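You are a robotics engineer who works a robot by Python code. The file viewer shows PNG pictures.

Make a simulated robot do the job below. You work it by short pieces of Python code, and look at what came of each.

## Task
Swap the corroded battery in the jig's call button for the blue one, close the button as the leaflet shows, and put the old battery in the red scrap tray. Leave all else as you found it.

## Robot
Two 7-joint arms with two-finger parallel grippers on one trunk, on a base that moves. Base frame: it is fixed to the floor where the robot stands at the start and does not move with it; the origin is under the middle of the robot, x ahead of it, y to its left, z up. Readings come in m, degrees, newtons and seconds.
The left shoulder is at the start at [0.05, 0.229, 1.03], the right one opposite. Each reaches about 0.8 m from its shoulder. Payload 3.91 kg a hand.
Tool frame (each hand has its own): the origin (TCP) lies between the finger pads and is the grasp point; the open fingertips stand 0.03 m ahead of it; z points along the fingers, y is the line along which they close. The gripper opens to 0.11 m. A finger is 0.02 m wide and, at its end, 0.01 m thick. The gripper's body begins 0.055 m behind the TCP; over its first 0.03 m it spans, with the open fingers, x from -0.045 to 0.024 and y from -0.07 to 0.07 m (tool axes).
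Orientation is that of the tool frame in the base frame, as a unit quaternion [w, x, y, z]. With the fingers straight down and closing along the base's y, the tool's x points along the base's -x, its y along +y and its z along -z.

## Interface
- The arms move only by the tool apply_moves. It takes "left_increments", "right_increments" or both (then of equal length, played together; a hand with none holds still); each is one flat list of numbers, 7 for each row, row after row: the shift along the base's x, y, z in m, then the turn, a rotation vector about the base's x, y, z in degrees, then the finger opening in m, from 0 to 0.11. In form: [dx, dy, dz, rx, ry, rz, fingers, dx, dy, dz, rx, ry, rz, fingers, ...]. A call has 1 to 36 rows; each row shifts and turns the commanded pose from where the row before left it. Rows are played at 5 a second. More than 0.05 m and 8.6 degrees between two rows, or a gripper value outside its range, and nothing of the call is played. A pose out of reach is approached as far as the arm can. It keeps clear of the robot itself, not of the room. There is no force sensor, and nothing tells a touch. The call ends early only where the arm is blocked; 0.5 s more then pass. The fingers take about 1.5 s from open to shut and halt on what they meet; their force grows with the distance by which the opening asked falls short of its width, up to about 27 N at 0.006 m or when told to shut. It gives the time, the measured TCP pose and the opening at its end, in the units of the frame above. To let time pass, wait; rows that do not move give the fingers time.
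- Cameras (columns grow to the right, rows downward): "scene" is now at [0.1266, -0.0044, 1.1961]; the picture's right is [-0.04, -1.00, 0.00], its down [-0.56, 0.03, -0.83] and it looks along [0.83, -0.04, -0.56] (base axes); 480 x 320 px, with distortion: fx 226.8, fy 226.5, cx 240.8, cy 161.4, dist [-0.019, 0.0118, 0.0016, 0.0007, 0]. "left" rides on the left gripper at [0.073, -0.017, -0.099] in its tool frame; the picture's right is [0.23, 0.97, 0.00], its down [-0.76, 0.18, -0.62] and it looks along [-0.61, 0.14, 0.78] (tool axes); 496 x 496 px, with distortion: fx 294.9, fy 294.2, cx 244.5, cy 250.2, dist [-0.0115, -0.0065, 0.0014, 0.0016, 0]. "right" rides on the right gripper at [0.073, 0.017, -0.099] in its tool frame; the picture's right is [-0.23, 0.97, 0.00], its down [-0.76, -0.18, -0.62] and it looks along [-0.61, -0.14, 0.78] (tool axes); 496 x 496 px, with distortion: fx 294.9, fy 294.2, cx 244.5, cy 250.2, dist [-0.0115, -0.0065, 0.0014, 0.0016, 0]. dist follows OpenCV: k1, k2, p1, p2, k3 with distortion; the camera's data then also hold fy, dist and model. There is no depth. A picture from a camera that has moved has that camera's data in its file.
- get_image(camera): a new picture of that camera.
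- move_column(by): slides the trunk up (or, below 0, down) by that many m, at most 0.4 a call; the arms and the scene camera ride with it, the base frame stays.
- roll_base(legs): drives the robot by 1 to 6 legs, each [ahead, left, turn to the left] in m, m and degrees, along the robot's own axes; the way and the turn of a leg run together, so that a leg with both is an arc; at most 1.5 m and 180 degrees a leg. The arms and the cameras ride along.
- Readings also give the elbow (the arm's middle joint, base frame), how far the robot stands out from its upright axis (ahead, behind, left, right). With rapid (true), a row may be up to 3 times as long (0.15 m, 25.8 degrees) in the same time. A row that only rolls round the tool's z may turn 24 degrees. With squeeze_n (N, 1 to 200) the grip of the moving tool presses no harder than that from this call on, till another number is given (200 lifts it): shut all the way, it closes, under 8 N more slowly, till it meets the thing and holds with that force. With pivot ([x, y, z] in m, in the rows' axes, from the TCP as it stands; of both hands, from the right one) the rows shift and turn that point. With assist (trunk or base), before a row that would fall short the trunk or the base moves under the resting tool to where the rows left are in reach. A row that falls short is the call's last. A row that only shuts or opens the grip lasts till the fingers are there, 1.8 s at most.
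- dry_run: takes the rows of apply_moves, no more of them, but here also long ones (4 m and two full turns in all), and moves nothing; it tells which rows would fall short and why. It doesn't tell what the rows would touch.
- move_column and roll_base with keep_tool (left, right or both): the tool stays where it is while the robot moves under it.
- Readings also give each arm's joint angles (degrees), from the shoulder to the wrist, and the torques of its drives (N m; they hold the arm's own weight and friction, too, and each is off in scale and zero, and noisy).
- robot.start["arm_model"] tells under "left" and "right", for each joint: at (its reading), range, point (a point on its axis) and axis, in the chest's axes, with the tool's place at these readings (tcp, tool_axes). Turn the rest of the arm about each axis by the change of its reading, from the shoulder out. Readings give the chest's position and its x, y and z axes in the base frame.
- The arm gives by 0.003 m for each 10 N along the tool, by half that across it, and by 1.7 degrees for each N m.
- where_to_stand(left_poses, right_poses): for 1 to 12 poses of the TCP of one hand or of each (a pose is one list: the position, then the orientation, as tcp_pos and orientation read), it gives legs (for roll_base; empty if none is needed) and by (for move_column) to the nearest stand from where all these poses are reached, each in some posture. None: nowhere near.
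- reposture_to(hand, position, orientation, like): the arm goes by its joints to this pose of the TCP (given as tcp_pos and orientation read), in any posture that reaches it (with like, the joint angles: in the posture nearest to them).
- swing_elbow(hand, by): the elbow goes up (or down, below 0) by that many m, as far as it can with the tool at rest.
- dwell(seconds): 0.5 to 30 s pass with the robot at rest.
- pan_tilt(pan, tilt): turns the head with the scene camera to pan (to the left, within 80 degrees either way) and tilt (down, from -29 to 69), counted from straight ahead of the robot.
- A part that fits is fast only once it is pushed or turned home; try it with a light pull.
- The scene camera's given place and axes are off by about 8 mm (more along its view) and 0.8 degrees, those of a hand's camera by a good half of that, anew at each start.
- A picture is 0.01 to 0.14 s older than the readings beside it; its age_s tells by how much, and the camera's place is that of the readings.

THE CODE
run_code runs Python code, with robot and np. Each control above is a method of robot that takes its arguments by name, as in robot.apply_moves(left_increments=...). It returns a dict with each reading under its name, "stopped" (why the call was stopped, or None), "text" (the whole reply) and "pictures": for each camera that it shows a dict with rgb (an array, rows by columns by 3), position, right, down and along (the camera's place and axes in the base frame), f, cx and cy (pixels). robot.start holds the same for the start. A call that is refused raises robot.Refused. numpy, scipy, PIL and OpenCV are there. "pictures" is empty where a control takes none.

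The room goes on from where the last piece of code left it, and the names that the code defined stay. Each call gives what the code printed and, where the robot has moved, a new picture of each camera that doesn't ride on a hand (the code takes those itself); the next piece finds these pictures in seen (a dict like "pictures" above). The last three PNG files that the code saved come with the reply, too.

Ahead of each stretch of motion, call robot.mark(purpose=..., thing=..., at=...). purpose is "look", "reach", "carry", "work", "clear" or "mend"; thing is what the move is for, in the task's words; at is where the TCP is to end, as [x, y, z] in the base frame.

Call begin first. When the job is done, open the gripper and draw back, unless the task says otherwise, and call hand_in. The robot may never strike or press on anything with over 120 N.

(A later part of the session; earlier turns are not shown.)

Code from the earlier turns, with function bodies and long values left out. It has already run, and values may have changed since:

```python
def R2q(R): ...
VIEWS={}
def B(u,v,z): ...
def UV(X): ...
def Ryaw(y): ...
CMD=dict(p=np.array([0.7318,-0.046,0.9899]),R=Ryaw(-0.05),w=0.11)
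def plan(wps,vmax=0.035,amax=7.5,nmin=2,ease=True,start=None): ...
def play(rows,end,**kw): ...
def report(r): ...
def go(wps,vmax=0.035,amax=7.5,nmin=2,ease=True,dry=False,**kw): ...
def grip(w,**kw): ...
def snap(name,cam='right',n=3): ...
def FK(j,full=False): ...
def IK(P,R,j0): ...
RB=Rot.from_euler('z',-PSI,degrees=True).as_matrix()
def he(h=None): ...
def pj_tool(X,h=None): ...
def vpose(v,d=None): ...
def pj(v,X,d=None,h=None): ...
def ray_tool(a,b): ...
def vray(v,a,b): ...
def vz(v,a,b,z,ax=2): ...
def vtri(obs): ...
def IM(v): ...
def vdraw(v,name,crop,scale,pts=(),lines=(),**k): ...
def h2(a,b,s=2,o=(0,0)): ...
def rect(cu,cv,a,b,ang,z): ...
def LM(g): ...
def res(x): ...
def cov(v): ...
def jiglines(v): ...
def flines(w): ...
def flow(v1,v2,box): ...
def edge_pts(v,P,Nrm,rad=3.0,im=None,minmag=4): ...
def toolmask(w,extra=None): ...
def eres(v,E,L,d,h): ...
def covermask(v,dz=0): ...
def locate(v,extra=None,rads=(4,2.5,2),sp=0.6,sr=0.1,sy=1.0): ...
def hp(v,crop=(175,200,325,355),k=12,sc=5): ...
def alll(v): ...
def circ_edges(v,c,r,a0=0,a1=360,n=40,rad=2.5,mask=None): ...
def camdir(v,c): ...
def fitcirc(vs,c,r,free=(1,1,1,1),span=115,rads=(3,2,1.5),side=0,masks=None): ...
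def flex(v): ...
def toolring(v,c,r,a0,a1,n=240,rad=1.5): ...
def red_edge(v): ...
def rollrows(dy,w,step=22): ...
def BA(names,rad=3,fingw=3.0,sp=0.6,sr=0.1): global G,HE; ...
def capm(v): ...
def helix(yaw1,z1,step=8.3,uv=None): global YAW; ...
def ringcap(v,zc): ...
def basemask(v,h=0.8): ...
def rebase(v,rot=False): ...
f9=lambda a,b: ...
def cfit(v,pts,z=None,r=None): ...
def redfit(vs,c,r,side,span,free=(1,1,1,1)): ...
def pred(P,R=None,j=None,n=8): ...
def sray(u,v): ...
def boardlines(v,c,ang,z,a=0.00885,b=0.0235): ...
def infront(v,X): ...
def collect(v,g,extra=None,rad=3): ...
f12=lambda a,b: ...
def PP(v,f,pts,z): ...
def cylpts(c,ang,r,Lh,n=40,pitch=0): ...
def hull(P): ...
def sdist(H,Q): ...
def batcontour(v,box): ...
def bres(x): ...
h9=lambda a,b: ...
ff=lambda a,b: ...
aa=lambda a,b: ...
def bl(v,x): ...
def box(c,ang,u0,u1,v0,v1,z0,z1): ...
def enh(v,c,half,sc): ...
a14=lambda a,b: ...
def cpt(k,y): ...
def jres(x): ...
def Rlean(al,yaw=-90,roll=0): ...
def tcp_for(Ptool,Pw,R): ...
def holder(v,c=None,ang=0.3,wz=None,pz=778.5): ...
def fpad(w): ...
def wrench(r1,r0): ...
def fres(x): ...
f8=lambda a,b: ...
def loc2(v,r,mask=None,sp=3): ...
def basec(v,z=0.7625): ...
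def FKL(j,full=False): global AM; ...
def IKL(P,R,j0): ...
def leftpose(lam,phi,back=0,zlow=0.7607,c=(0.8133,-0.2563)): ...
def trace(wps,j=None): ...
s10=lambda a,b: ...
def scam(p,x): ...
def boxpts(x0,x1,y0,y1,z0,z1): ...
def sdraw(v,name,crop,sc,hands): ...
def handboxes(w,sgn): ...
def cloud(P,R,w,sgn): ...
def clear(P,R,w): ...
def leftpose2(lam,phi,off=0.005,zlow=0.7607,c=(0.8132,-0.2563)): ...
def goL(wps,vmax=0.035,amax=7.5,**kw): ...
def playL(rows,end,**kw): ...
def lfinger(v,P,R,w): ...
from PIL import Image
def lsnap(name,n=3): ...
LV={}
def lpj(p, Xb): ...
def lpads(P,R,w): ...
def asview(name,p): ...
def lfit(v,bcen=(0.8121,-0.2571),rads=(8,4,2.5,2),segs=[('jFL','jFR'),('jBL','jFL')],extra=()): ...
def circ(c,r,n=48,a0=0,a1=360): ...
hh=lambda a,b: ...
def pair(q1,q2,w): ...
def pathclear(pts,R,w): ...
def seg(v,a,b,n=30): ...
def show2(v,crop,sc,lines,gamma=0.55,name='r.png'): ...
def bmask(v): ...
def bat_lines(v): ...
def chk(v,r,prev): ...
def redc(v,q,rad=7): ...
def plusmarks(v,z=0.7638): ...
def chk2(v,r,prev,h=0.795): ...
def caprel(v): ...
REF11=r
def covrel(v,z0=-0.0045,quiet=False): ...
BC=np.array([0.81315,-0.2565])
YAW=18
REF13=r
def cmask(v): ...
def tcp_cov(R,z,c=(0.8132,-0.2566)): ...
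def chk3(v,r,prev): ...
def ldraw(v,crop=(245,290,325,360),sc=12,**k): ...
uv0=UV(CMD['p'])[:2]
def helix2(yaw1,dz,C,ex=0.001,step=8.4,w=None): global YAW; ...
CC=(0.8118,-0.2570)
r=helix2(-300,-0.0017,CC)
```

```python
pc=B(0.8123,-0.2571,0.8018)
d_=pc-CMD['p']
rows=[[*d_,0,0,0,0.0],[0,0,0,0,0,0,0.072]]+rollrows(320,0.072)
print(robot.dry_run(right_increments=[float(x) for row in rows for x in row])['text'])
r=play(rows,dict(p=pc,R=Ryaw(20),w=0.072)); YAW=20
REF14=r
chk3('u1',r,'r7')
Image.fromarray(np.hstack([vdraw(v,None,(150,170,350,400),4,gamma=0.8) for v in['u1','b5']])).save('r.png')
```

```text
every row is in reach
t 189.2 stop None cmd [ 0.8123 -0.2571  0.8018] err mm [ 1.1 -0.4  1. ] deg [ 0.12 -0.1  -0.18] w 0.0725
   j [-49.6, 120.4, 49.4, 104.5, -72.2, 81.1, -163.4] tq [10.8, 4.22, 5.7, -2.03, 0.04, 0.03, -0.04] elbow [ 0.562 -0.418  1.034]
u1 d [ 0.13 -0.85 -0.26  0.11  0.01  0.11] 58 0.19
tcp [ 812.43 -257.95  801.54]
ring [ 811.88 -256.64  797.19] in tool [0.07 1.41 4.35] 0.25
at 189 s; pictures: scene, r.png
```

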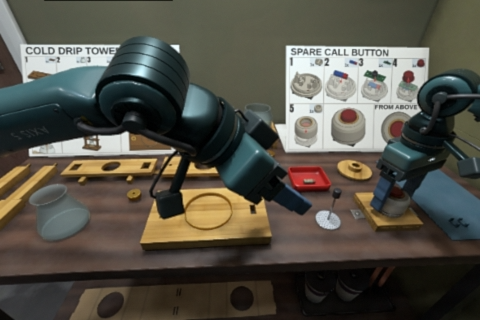

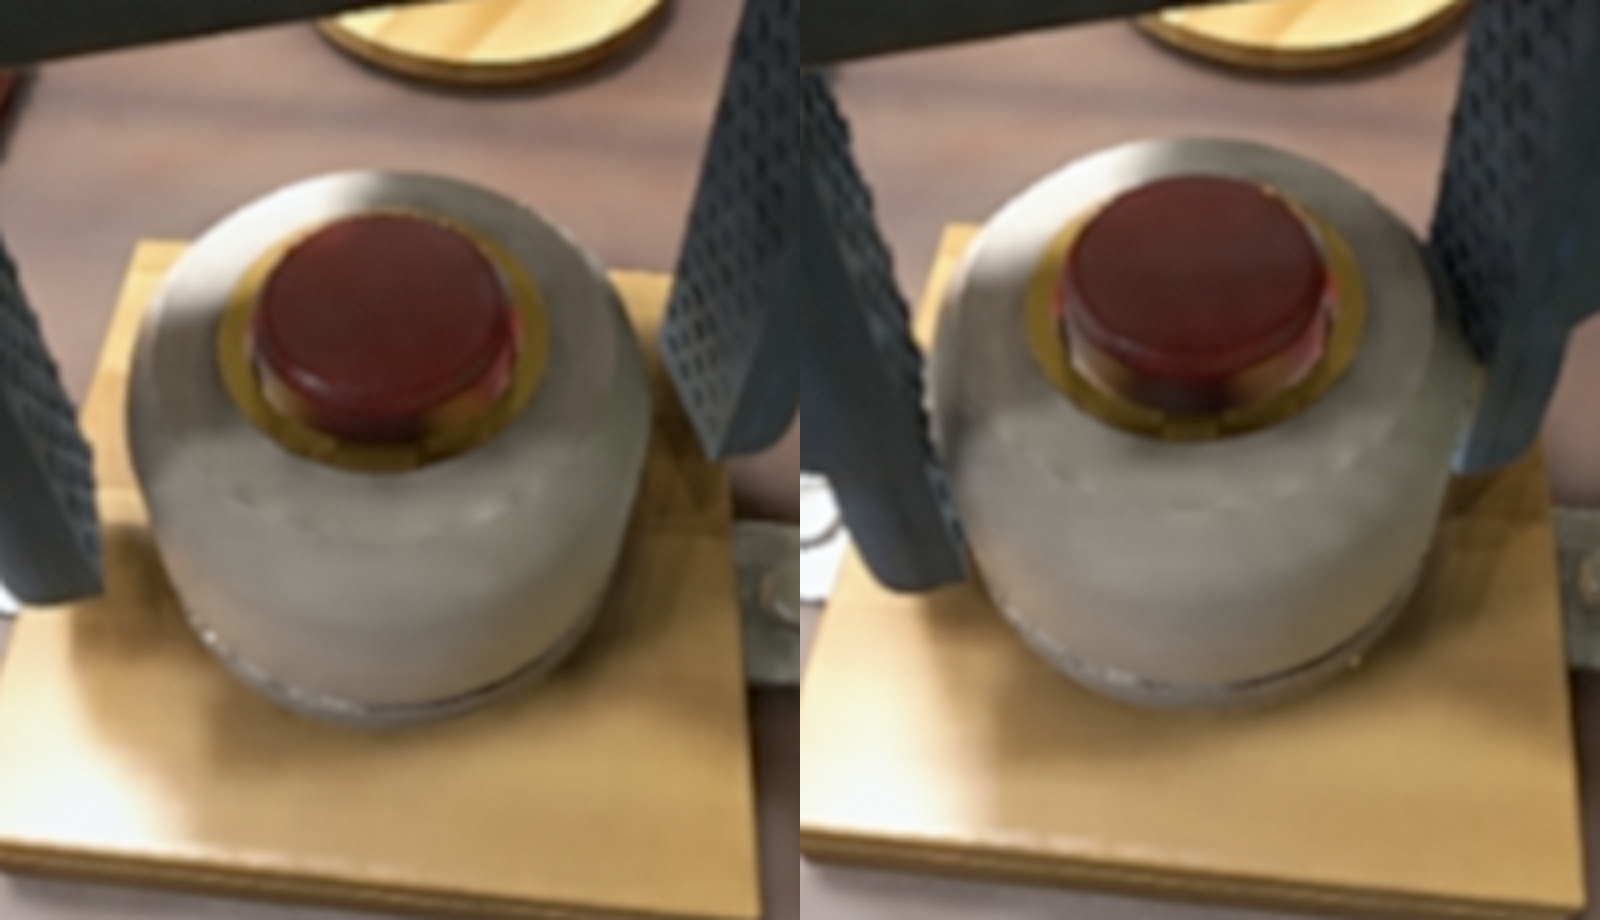

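```python
sh=Ryaw(20).apply([0,0.001,0])+np.array([0,0,0.0003])
r=play([[*sh,0,0,0,0.068],[0,0,0,0,0,0,0.0]],dict(p=CMD['p']+sh,w=0.0),squeeze_n=20)
print(wrench(r,REF14))
CC=(0.8121,-0.2567)
r=helix2(-230,-0.0026,CC,ex=0)
def st(v,ref):
    snap(v); VIEWS[v]['d']=np.r_[1,1,2,0,0,0.2]; locate(v,cmask(v),rads=(6,4,3,2),sp=3,sr=0.12); print(vpose(v)[0]*1000); covrel(v)
    Image.fromarray(np.hstack([vdraw(x,None,(150,170,350,400),4,gamma=0.9) for x in[v,ref]])).save('r.png')
    p=lsnap(v,n=6); ks=list(LV); Image.fromarray(np.hstack([ldraw(v,gamma=1.1),ldraw(ks[-2],gamma=1.1)])).save('l.png')
st('u2','b0')
```

```text
t 190.5 stop None cmd [ 0.812  -0.2562  0.8021] err mm [ 2.2 -0.1  0.3] deg [ 0.12 -0.1  -0.18] w 0.0578
   j [-49.6, 120.6, 49.4, 104.6, -72.1, 81.0, -163.2] tq [11.05, 4.43, 5.6, -2.08, -0.01, 0.02, 0.02] elbow [ 0.562 -0.418  1.034]
(array([-0.2, -0.1, -0.1]), array([0.05, 0.01, 0.06]))
t 197.1 stop None cmd [ 0.8121 -0.2567  0.7995] err mm [ 3.1 -0.2  2. ] deg [ 0.21  0.14 -0.08] w 0.0578
   j [-33.9, 133.9, 23.3, 104.4, -57.2, 65.8, 79.1] tq [10.33, 5.03, 3.6, -2.99, -0.11, 0.03, 0.07] elbow [ 0.563 -0.378  1.103]
u2 d [ 1.76 -0.26 -2.99  0.02  0.01  0.44] 43 0.18
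[ 813.8606 -256.962   796.5109]
ring [ 814.4  -257.85  793.44] in tool [1.03 0.17 3.07] 0.11
at 197 s; pictures: scene, r.png, l.png
```

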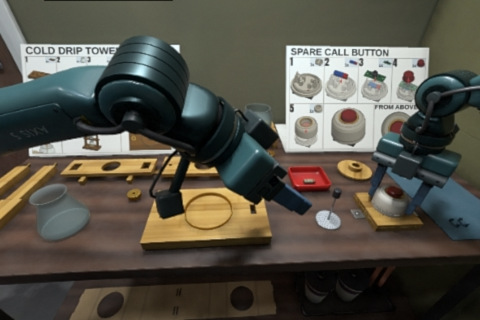

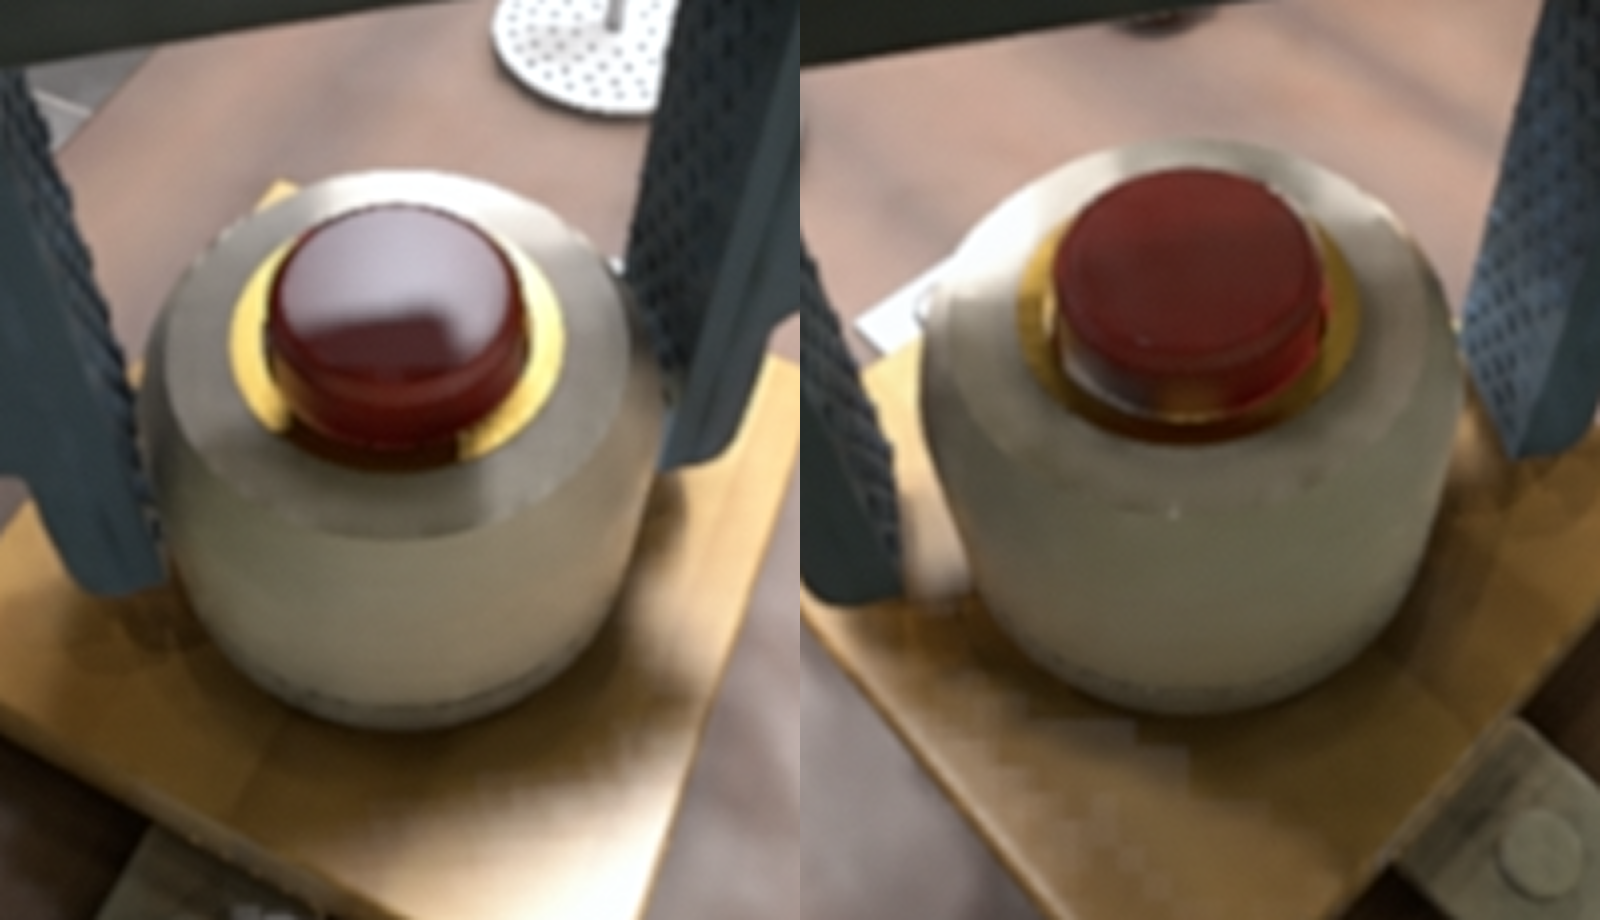

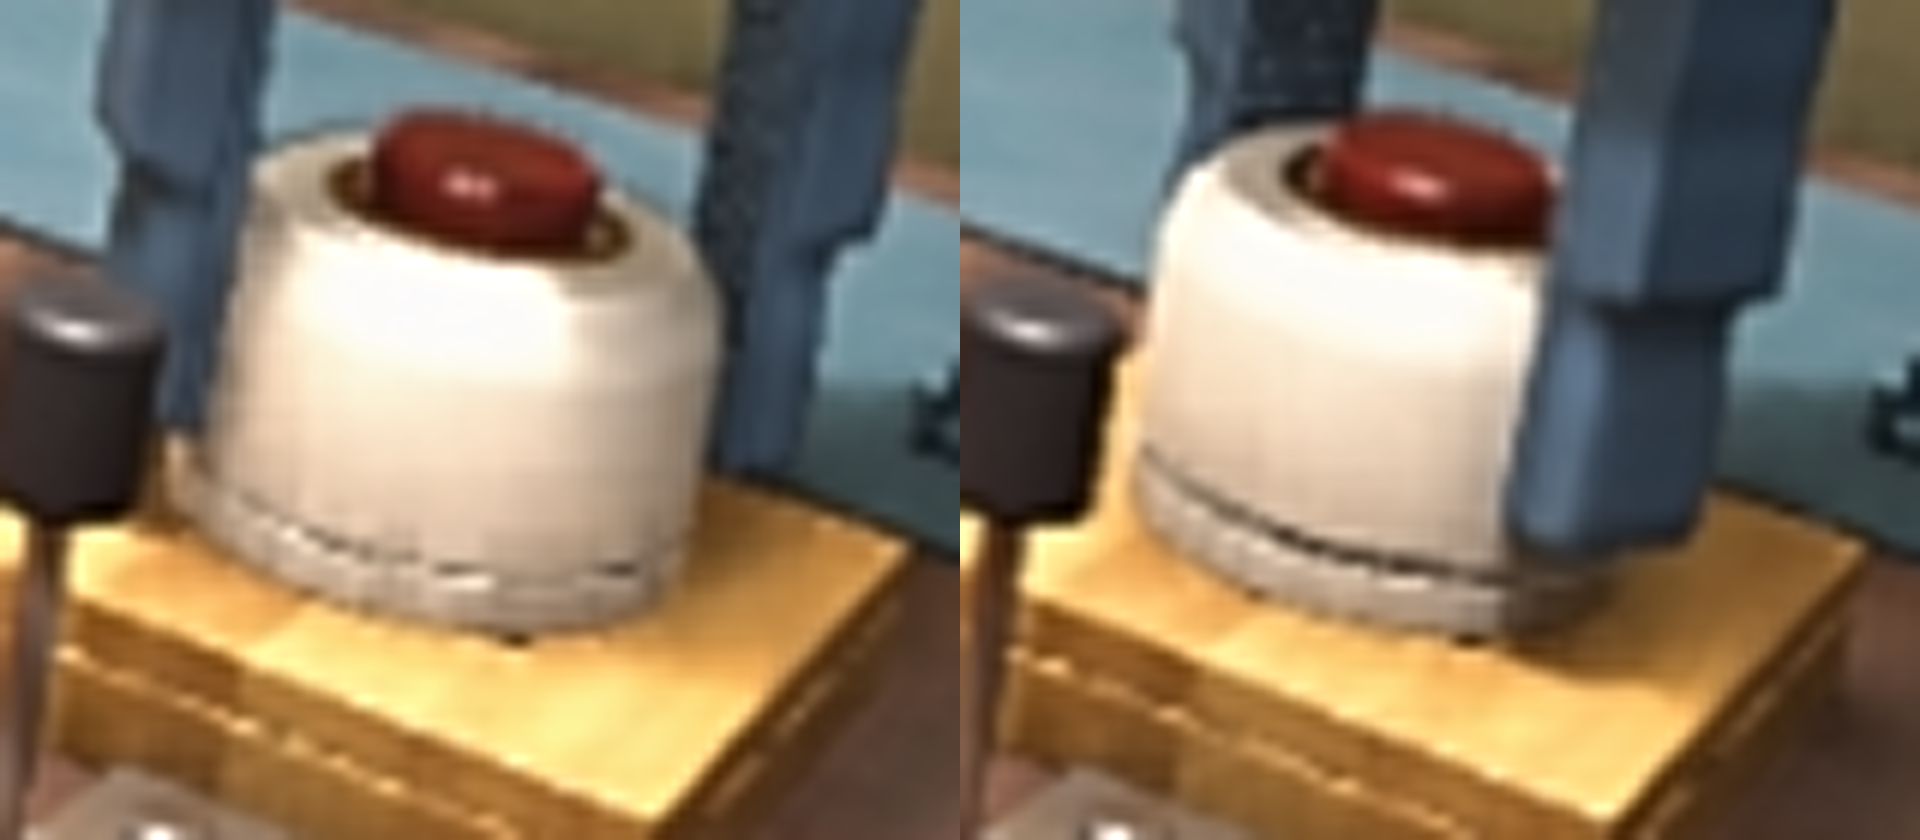

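```python
for y in(-265,-300):
    r=helix2(y,-0.0002,CC,ex=0,step=7)
    if abs(r['right_joint torques'][6])>0.3: break
st('u3','b0')
```

```text
t 198.6 stop None cmd [ 0.8121 -0.2567  0.7993] err mm [ 3.  -0.3  2. ] deg [0.17 0.15 0.17] w 0.0578
   j [-33.5, 134.5, 22.4, 104.5, -56.7, 65.0, 113.5] tq [9.46, 4.07, 3.3, -3.47, -0.48, 0.3, 0.03] elbow [ 0.562 -0.375  1.107]
t 200.1 stop None cmd [ 0.8121 -0.2567  0.7991] err mm [ 2.8 -0.1  2. ] deg [ 0.   -0.    0.17] w 0.0578
   j [-32.3, 136.8, 19.6, 104.6, -54.2, 62.9, 147.1] tq [10.46, 4.93, 3.45, -3.24, 0.0, -0.06, 0.04] elbow [ 0.564 -0.367  1.115]
u3 d [ 0.15  0.92  1.98 -0.04  0.02  0.99] 55 0.22
[ 812.2493 -255.7829  801.0801]
ring [ 811.85 -256.34  797.21] in tool [0.68 0.08 3.87] 0.2
at 200 s; pictures: scene, r.png, l.png
```

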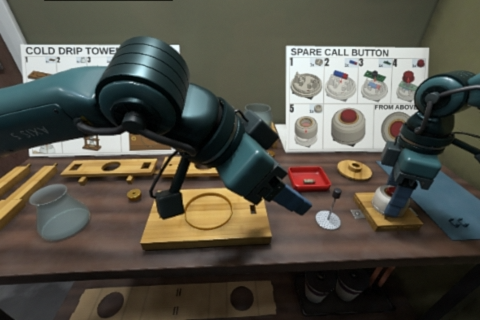

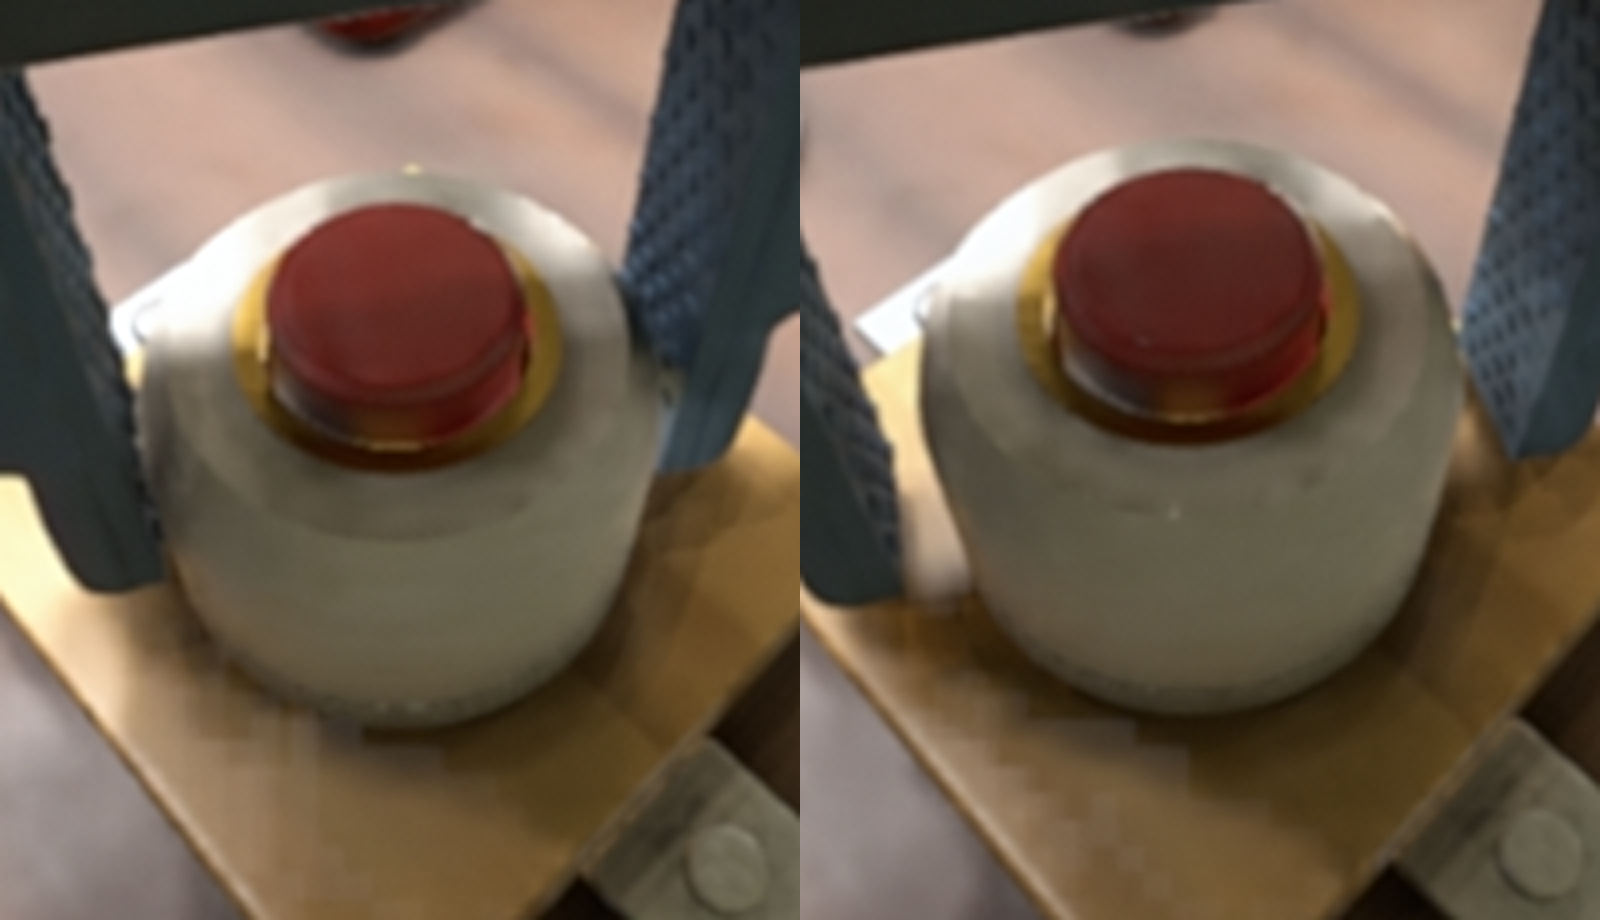

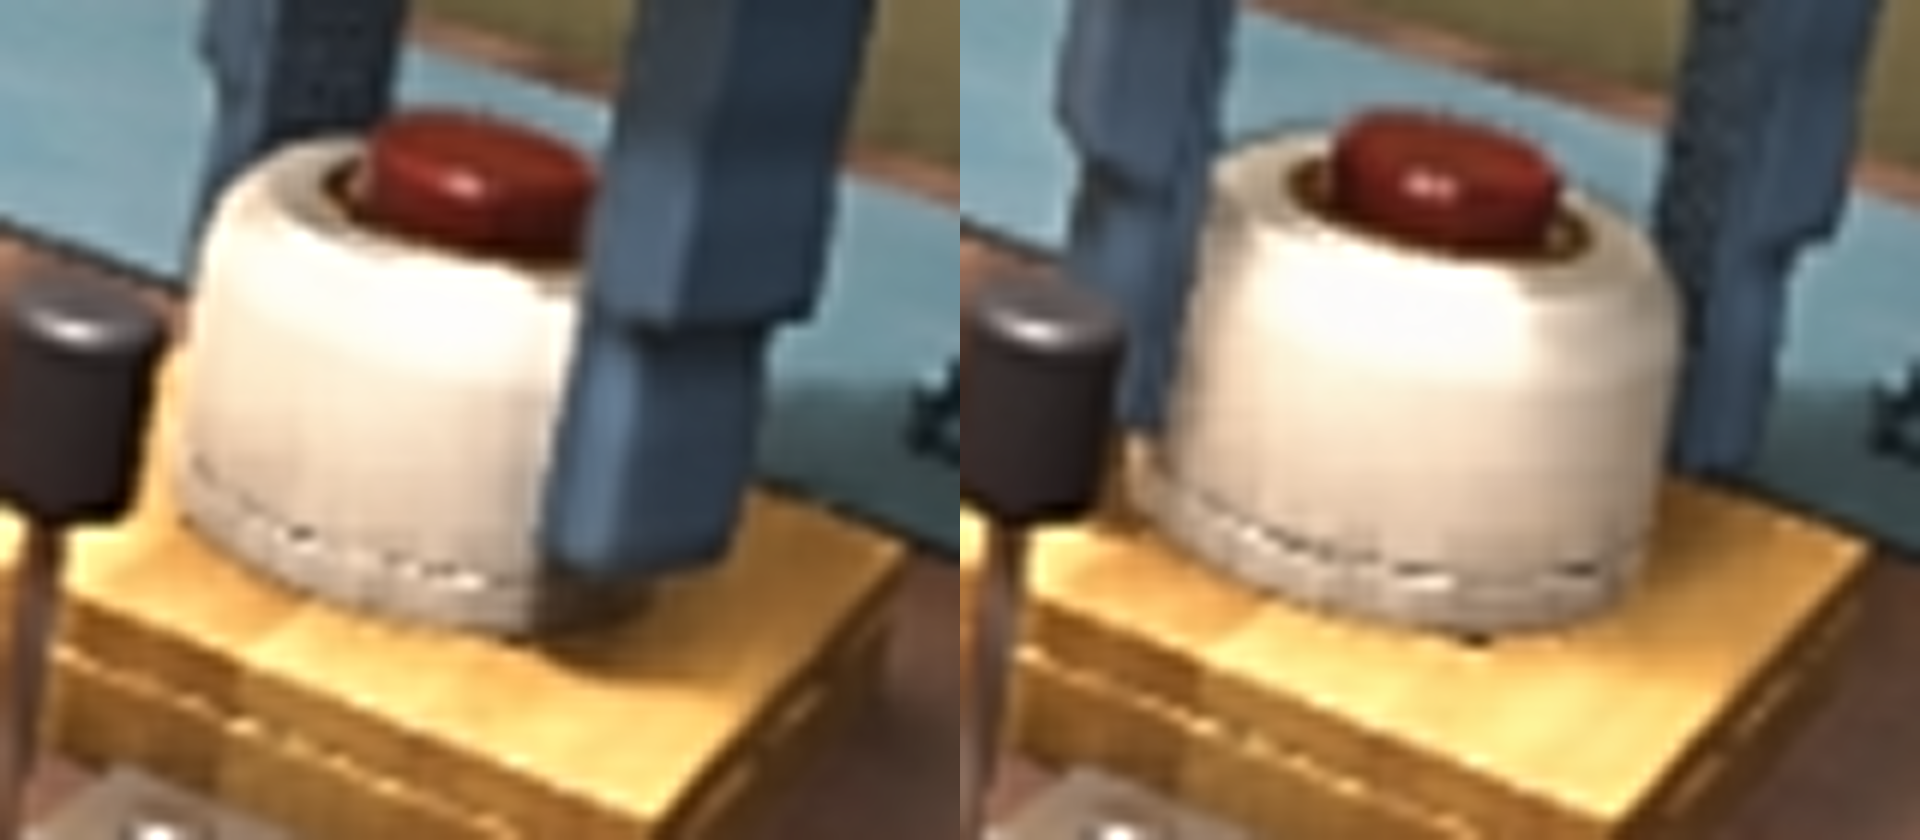

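```python
pc=B(0.8120,-0.2568,0.8003)
d_=pc-CMD['p']
rows=[[*d_,0,0,0,0.0],[0,0,0,0,0,0,0.072]]+rollrows(190,0.072)
r=play(rows,dict(p=pc,R=Ryaw(-110),w=0.072)); YAW=-110
REF15=r
st('u4','a3')
```

```text
t 203.0 stop None cmd [ 0.812  -0.2568  0.8003] err mm [ 2.8 -0.4  0.1] deg [-0.2  -0.11  0.14] w 0.0723
   j [-45.6, 122.7, 43.2, 104.7, -70.2, 77.9, -34.5] tq [11.5, 4.51, 5.8, -2.09, -0.07, 0.04, 0.01] elbow [ 0.564 -0.412  1.047]
u4 d [ 1.87 -0.97  0.08 -0.11 -0.03 -0.43] 68 0.11
[ 813.8722 -257.7672  800.3804]
ring [ 813.92 -255.59  796.05] in tool [ 2.06 -0.72  4.32] 0.17
at 203 s; pictures: scene, r.png, l.png
```

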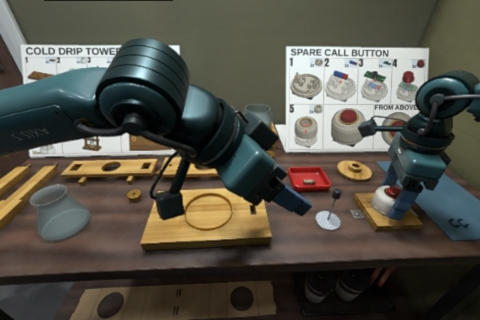

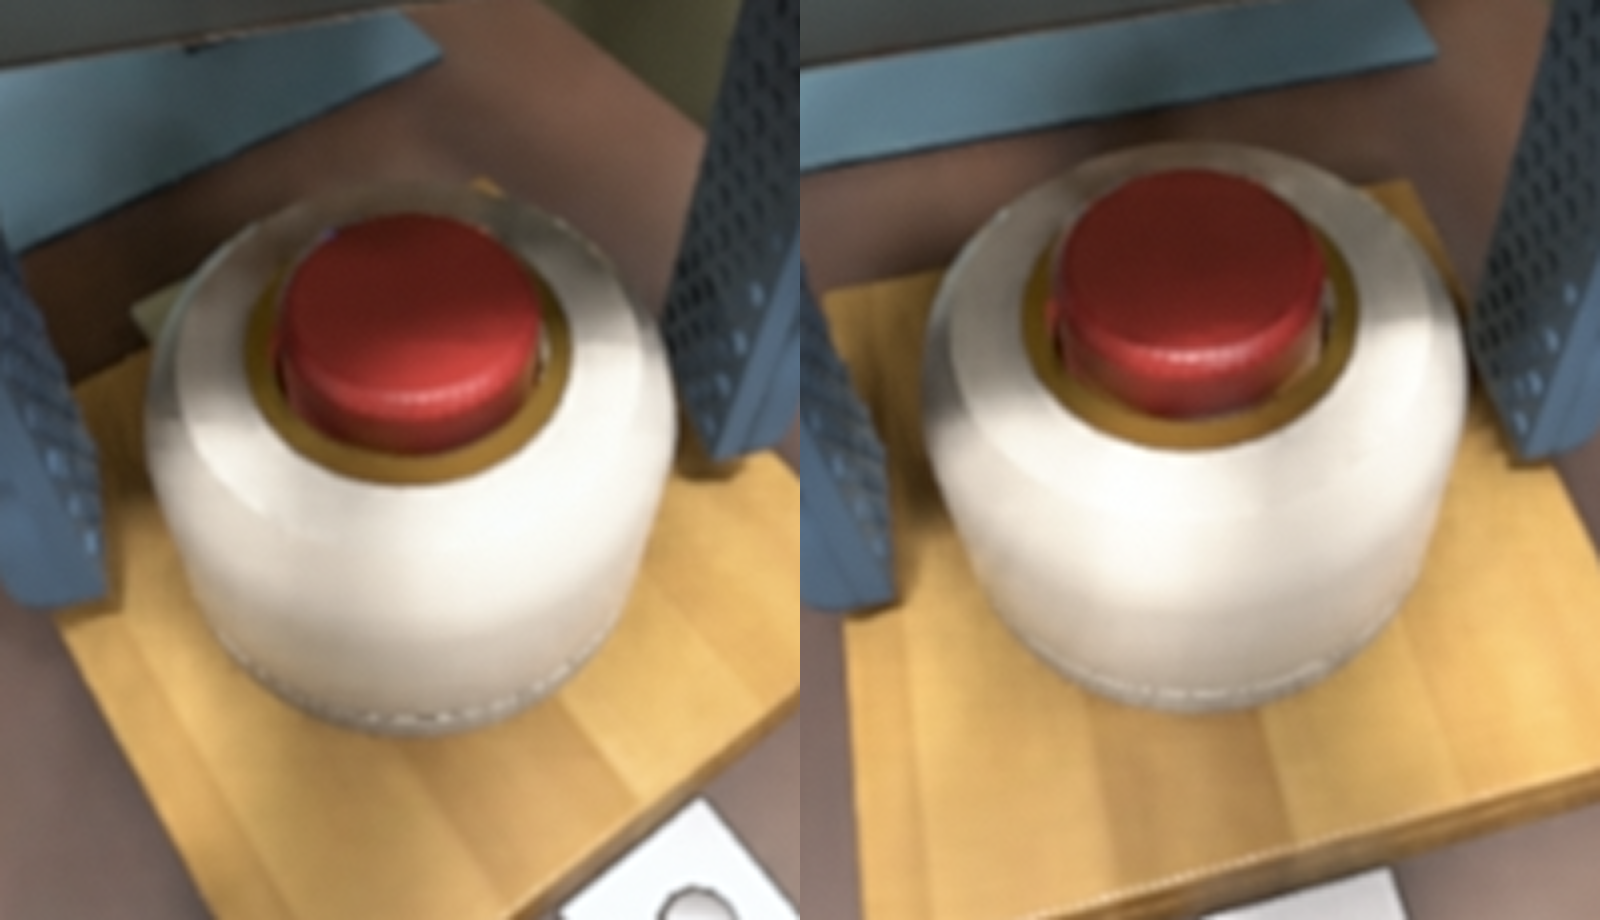

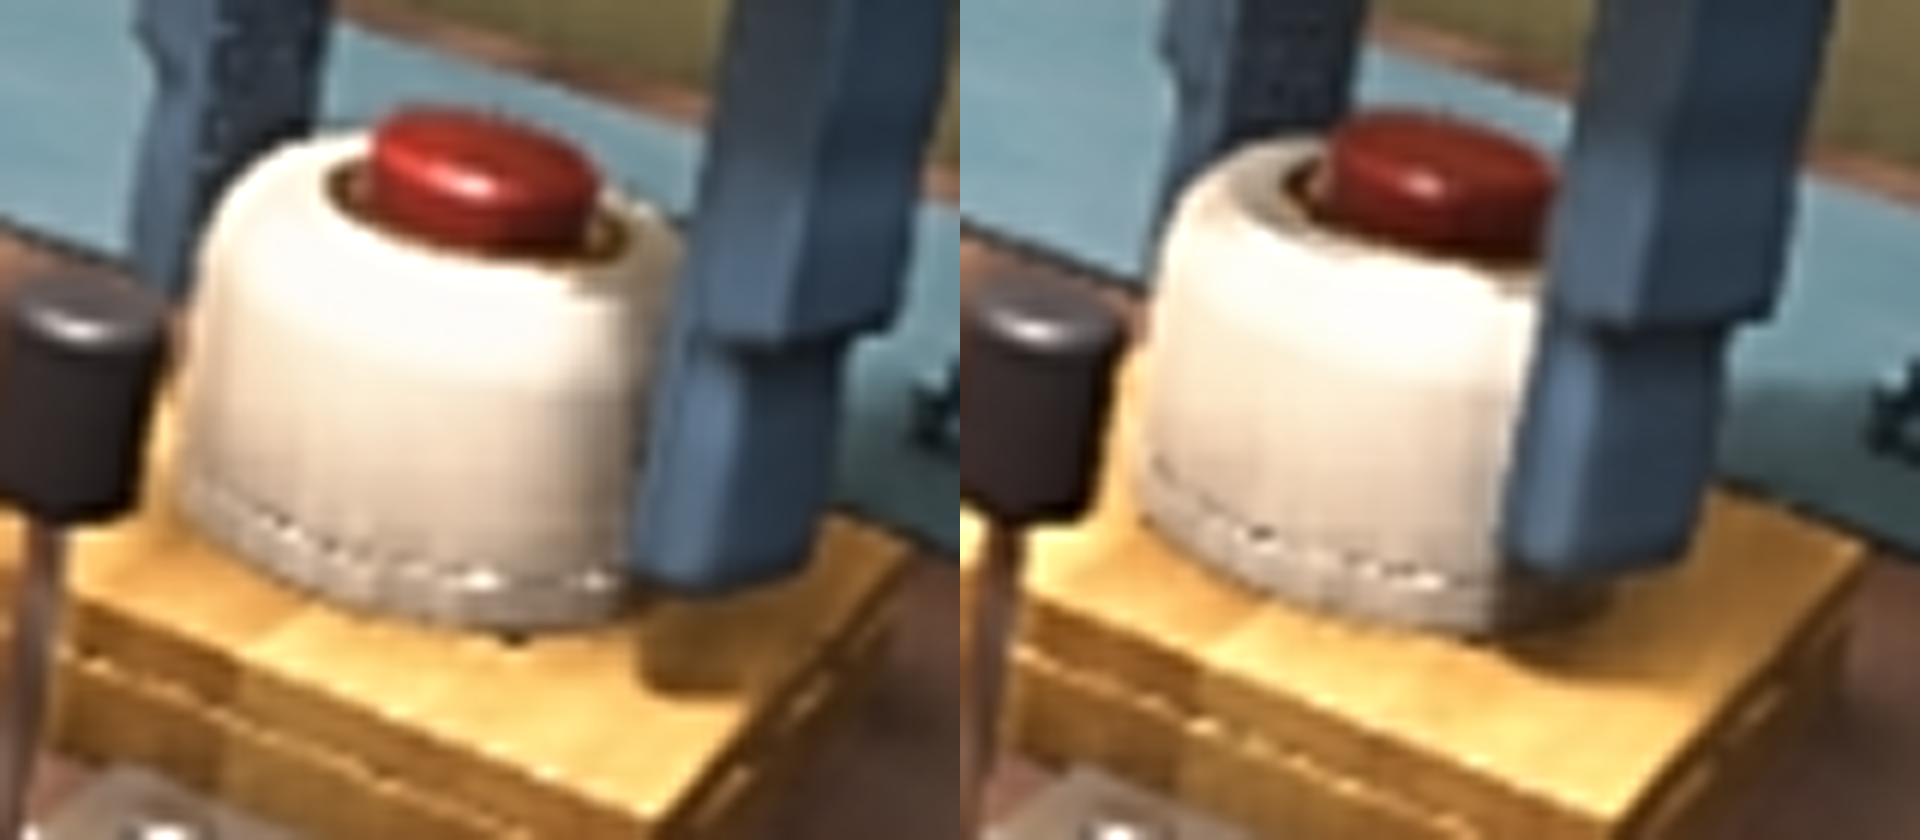

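```python
sh=Ryaw(-110).apply([0.0014,-0.0006,0])
r=play([[*sh,0,0,0,0.068],[0,0,0,0,0,0,0.0]],dict(p=CMD['p']+sh,w=0.0),squeeze_n=20)
print(wrench(r,REF15))
CC=tuple(UV(CMD['p'])[:2]+[0,-0.0004])
r=helix2(-170,-0.001,CC,ex=0,step=7.5)
while abs(r['right_joint torques'][6])<0.25 and YAW>-285:
    r=helix2(YAW-18,-0.0001,CC,ex=0,step=6)
print(YAW)
st('u5','a3')
```

```text
t 204.2 stop None cmd [ 0.8119 -0.2553  0.8003] err mm [3.4 1.7 1.6] deg [-0.3  -0.17  0.14] w 0.0583
   j [-45.6, 123.0, 43.2, 104.9, -70.0, 77.7, -34.0] tq [10.98, 4.57, 5.59, -2.22, 0.01, 0.0, 0.0] elbow [ 0.564 -0.413  1.048]
(array([-0.4, -0.1,  0.9]), array([-0.06, -0.08, -0.01]))
t 206.4 stop None cmd [ 0.8119 -0.2557  0.7993] err mm [1.4 0.4 2.6] deg [-0.23 -0.11 -0.05] w 0.0583
   j [-42.1, 125.1, 37.9, 105.0, -67.6, 74.8, 25.0] tq [8.75, 4.69, 4.08, -1.55, 0.51, 0.55, 0.12] elbow [ 0.565 -0.405  1.065]
t 207.4 stop None cmd [ 0.8119 -0.2557  0.7992] err mm [1.7 0.2 2.6] deg [-0.13 -0.1   0.32] w 0.0583
   j [-40.6, 126.4, 35.3, 104.8, -66.2, 73.3, 41.8] tq [9.78, 4.72, 3.99, -1.18, 0.44, 0.36, 0.27] elbow [ 0.564 -0.402  1.068]
-188
u5 d [ 1.9  -0.96  1.03  0.01  0.08  0.83] 62 0.14
[ 813.8116 -256.6417  800.2296]
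ring [ 813.69 -256.69  795.36] in tool [-0.11  0.06  4.87] 0.11
at 207 s; pictures: scene, r.png, l.png
```

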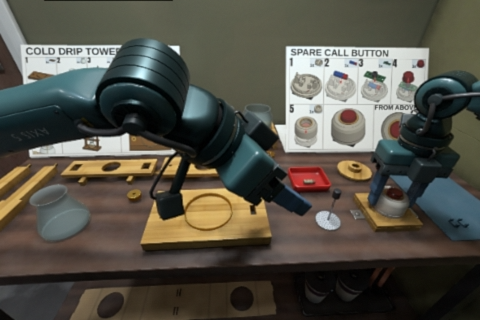

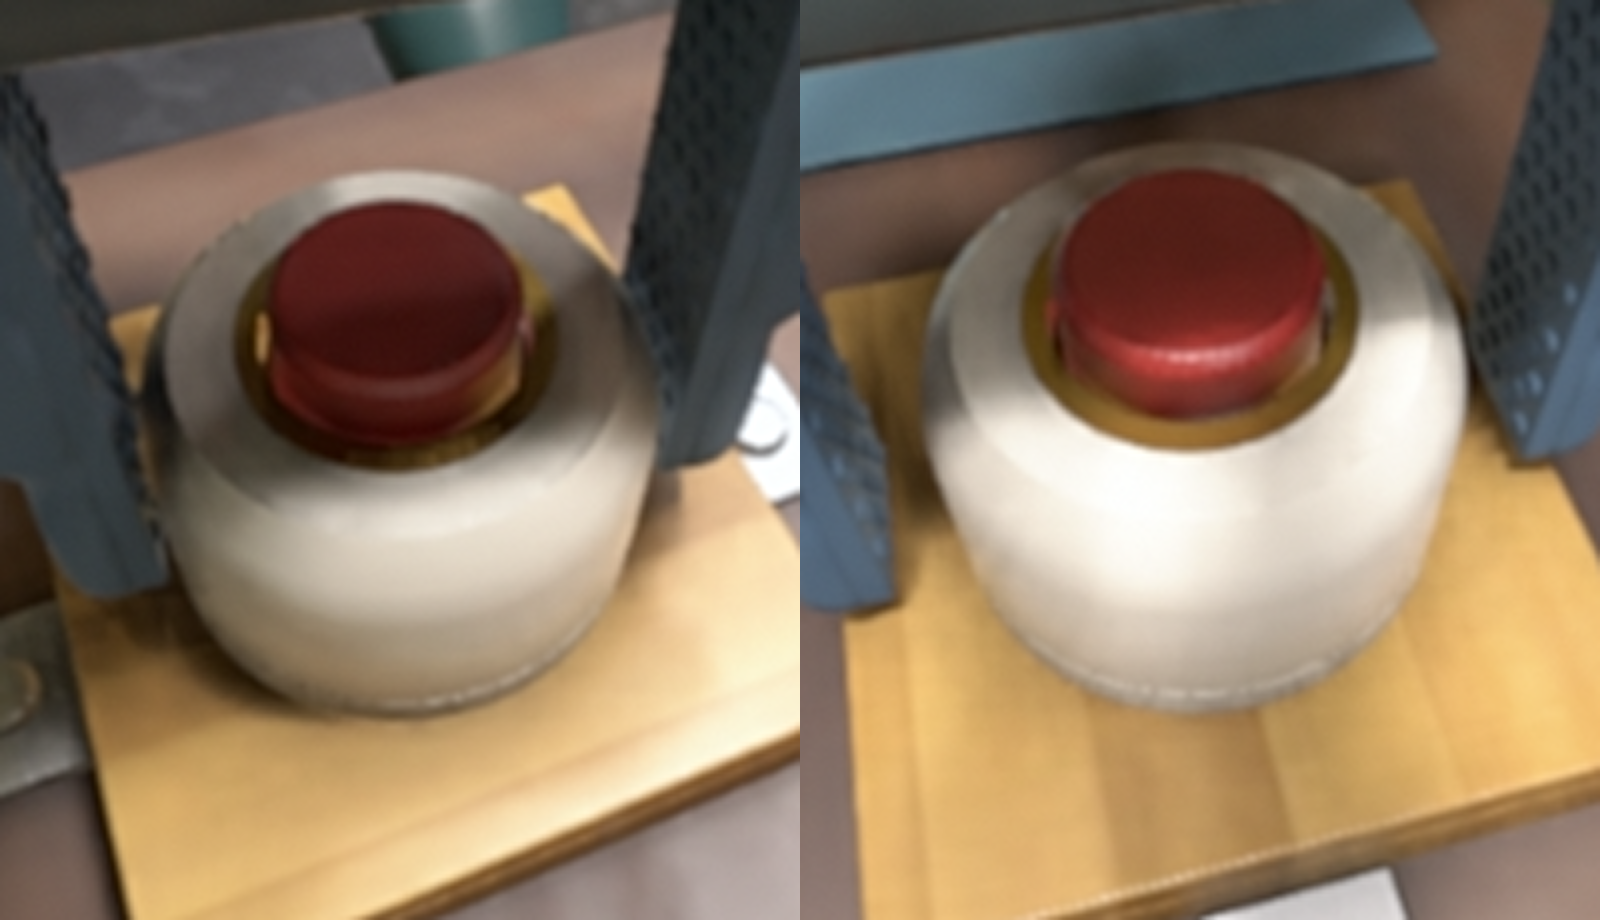

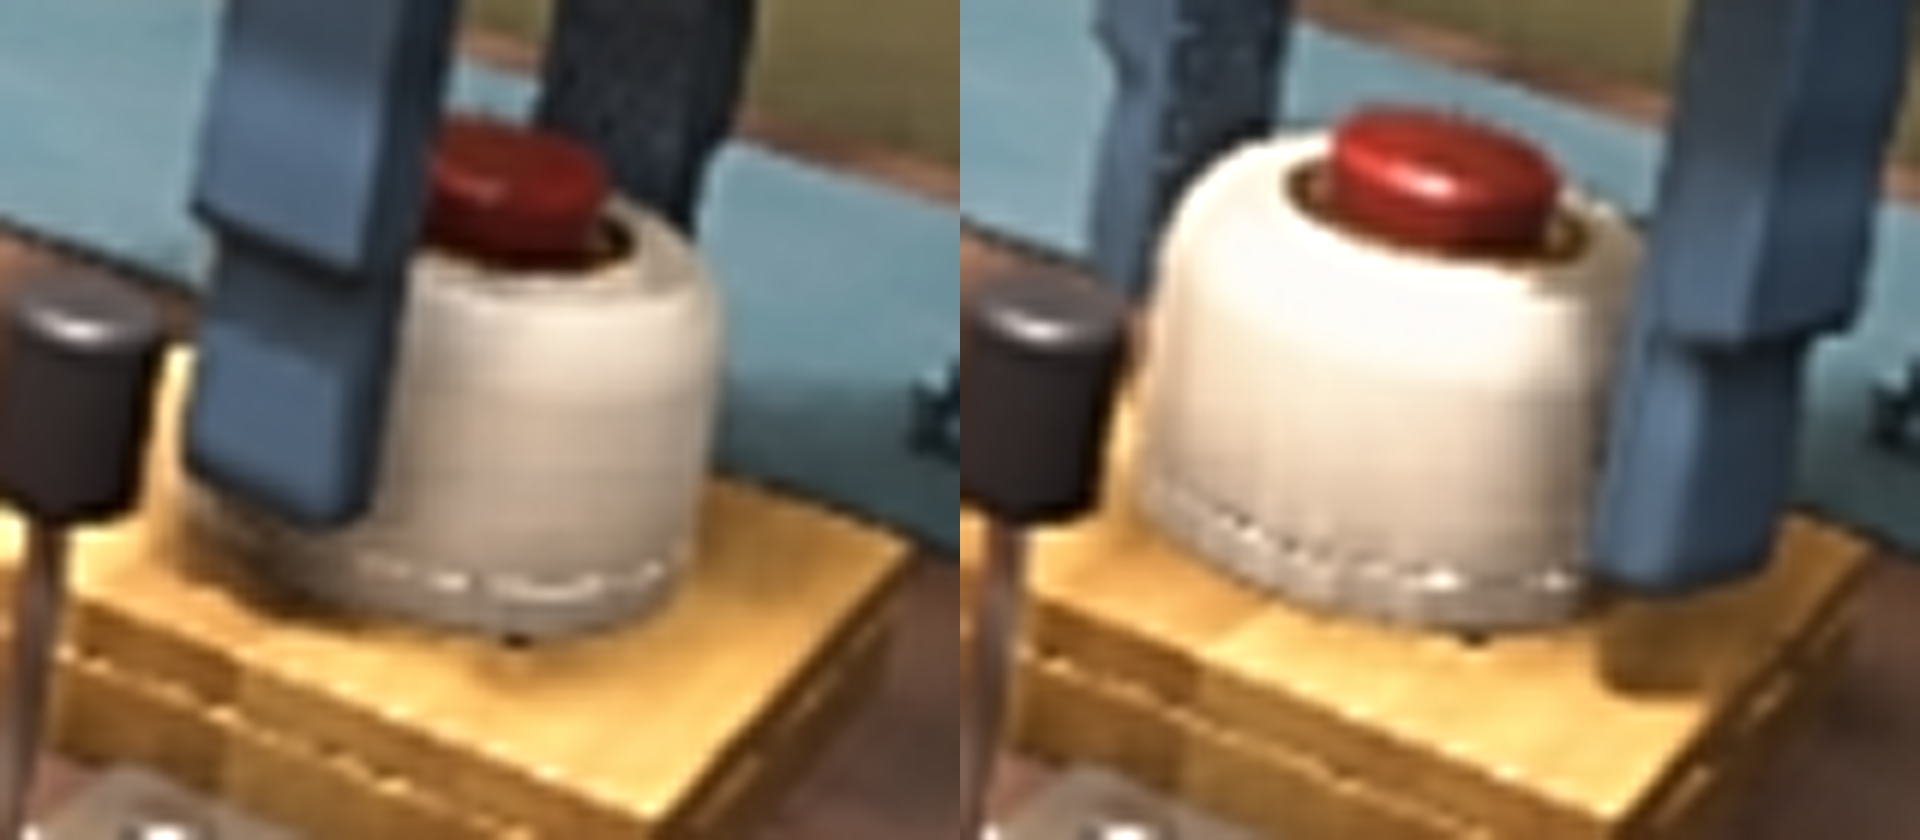

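```python
for i in range(2):
    r=helix2(YAW-12,-0.0001,CC,ex=0,step=4)
    if abs(r['right_joint torques'][6])>0.45: break
print(YAW)
st('u6','u5')
```

```text
t 208.6 stop None cmd [ 0.8119 -0.2557  0.7991] err mm [ 2.7 -0.3  0.8] deg [-0.08  0.14  0.85] w 0.0582
   j [-40.1, 126.7, 34.8, 104.9, -65.6, 73.3, 53.3] tq [10.18, 4.47, 5.11, -3.22, 0.13, -0.01, 0.36] elbow [ 0.563 -0.402  1.071]
t 210.0 stop None cmd [ 0.8119 -0.2557  0.799 ] err mm [ 2.5 -0.1  1.9] deg [-0.11  0.04  1.07] w 0.0574
   j [-39.2, 127.8, 33.1, 104.7, -64.5, 72.2, 64.4] tq [10.43, 4.85, 4.23, -2.85, 0.39, -0.09, 0.62] elbow [ 0.563 -0.397  1.075]
-212
u6 d [ 1.43 -0.54  0.83 -0.03  0.07  1.09] 54 0.43
[ 813.3484 -256.2237  799.8272]
ring [ 814.1  -256.83  796.13] in tool [0.96 0.13 3.69] 0.15
at 210 s; pictures: scene, r.png, l.png
```

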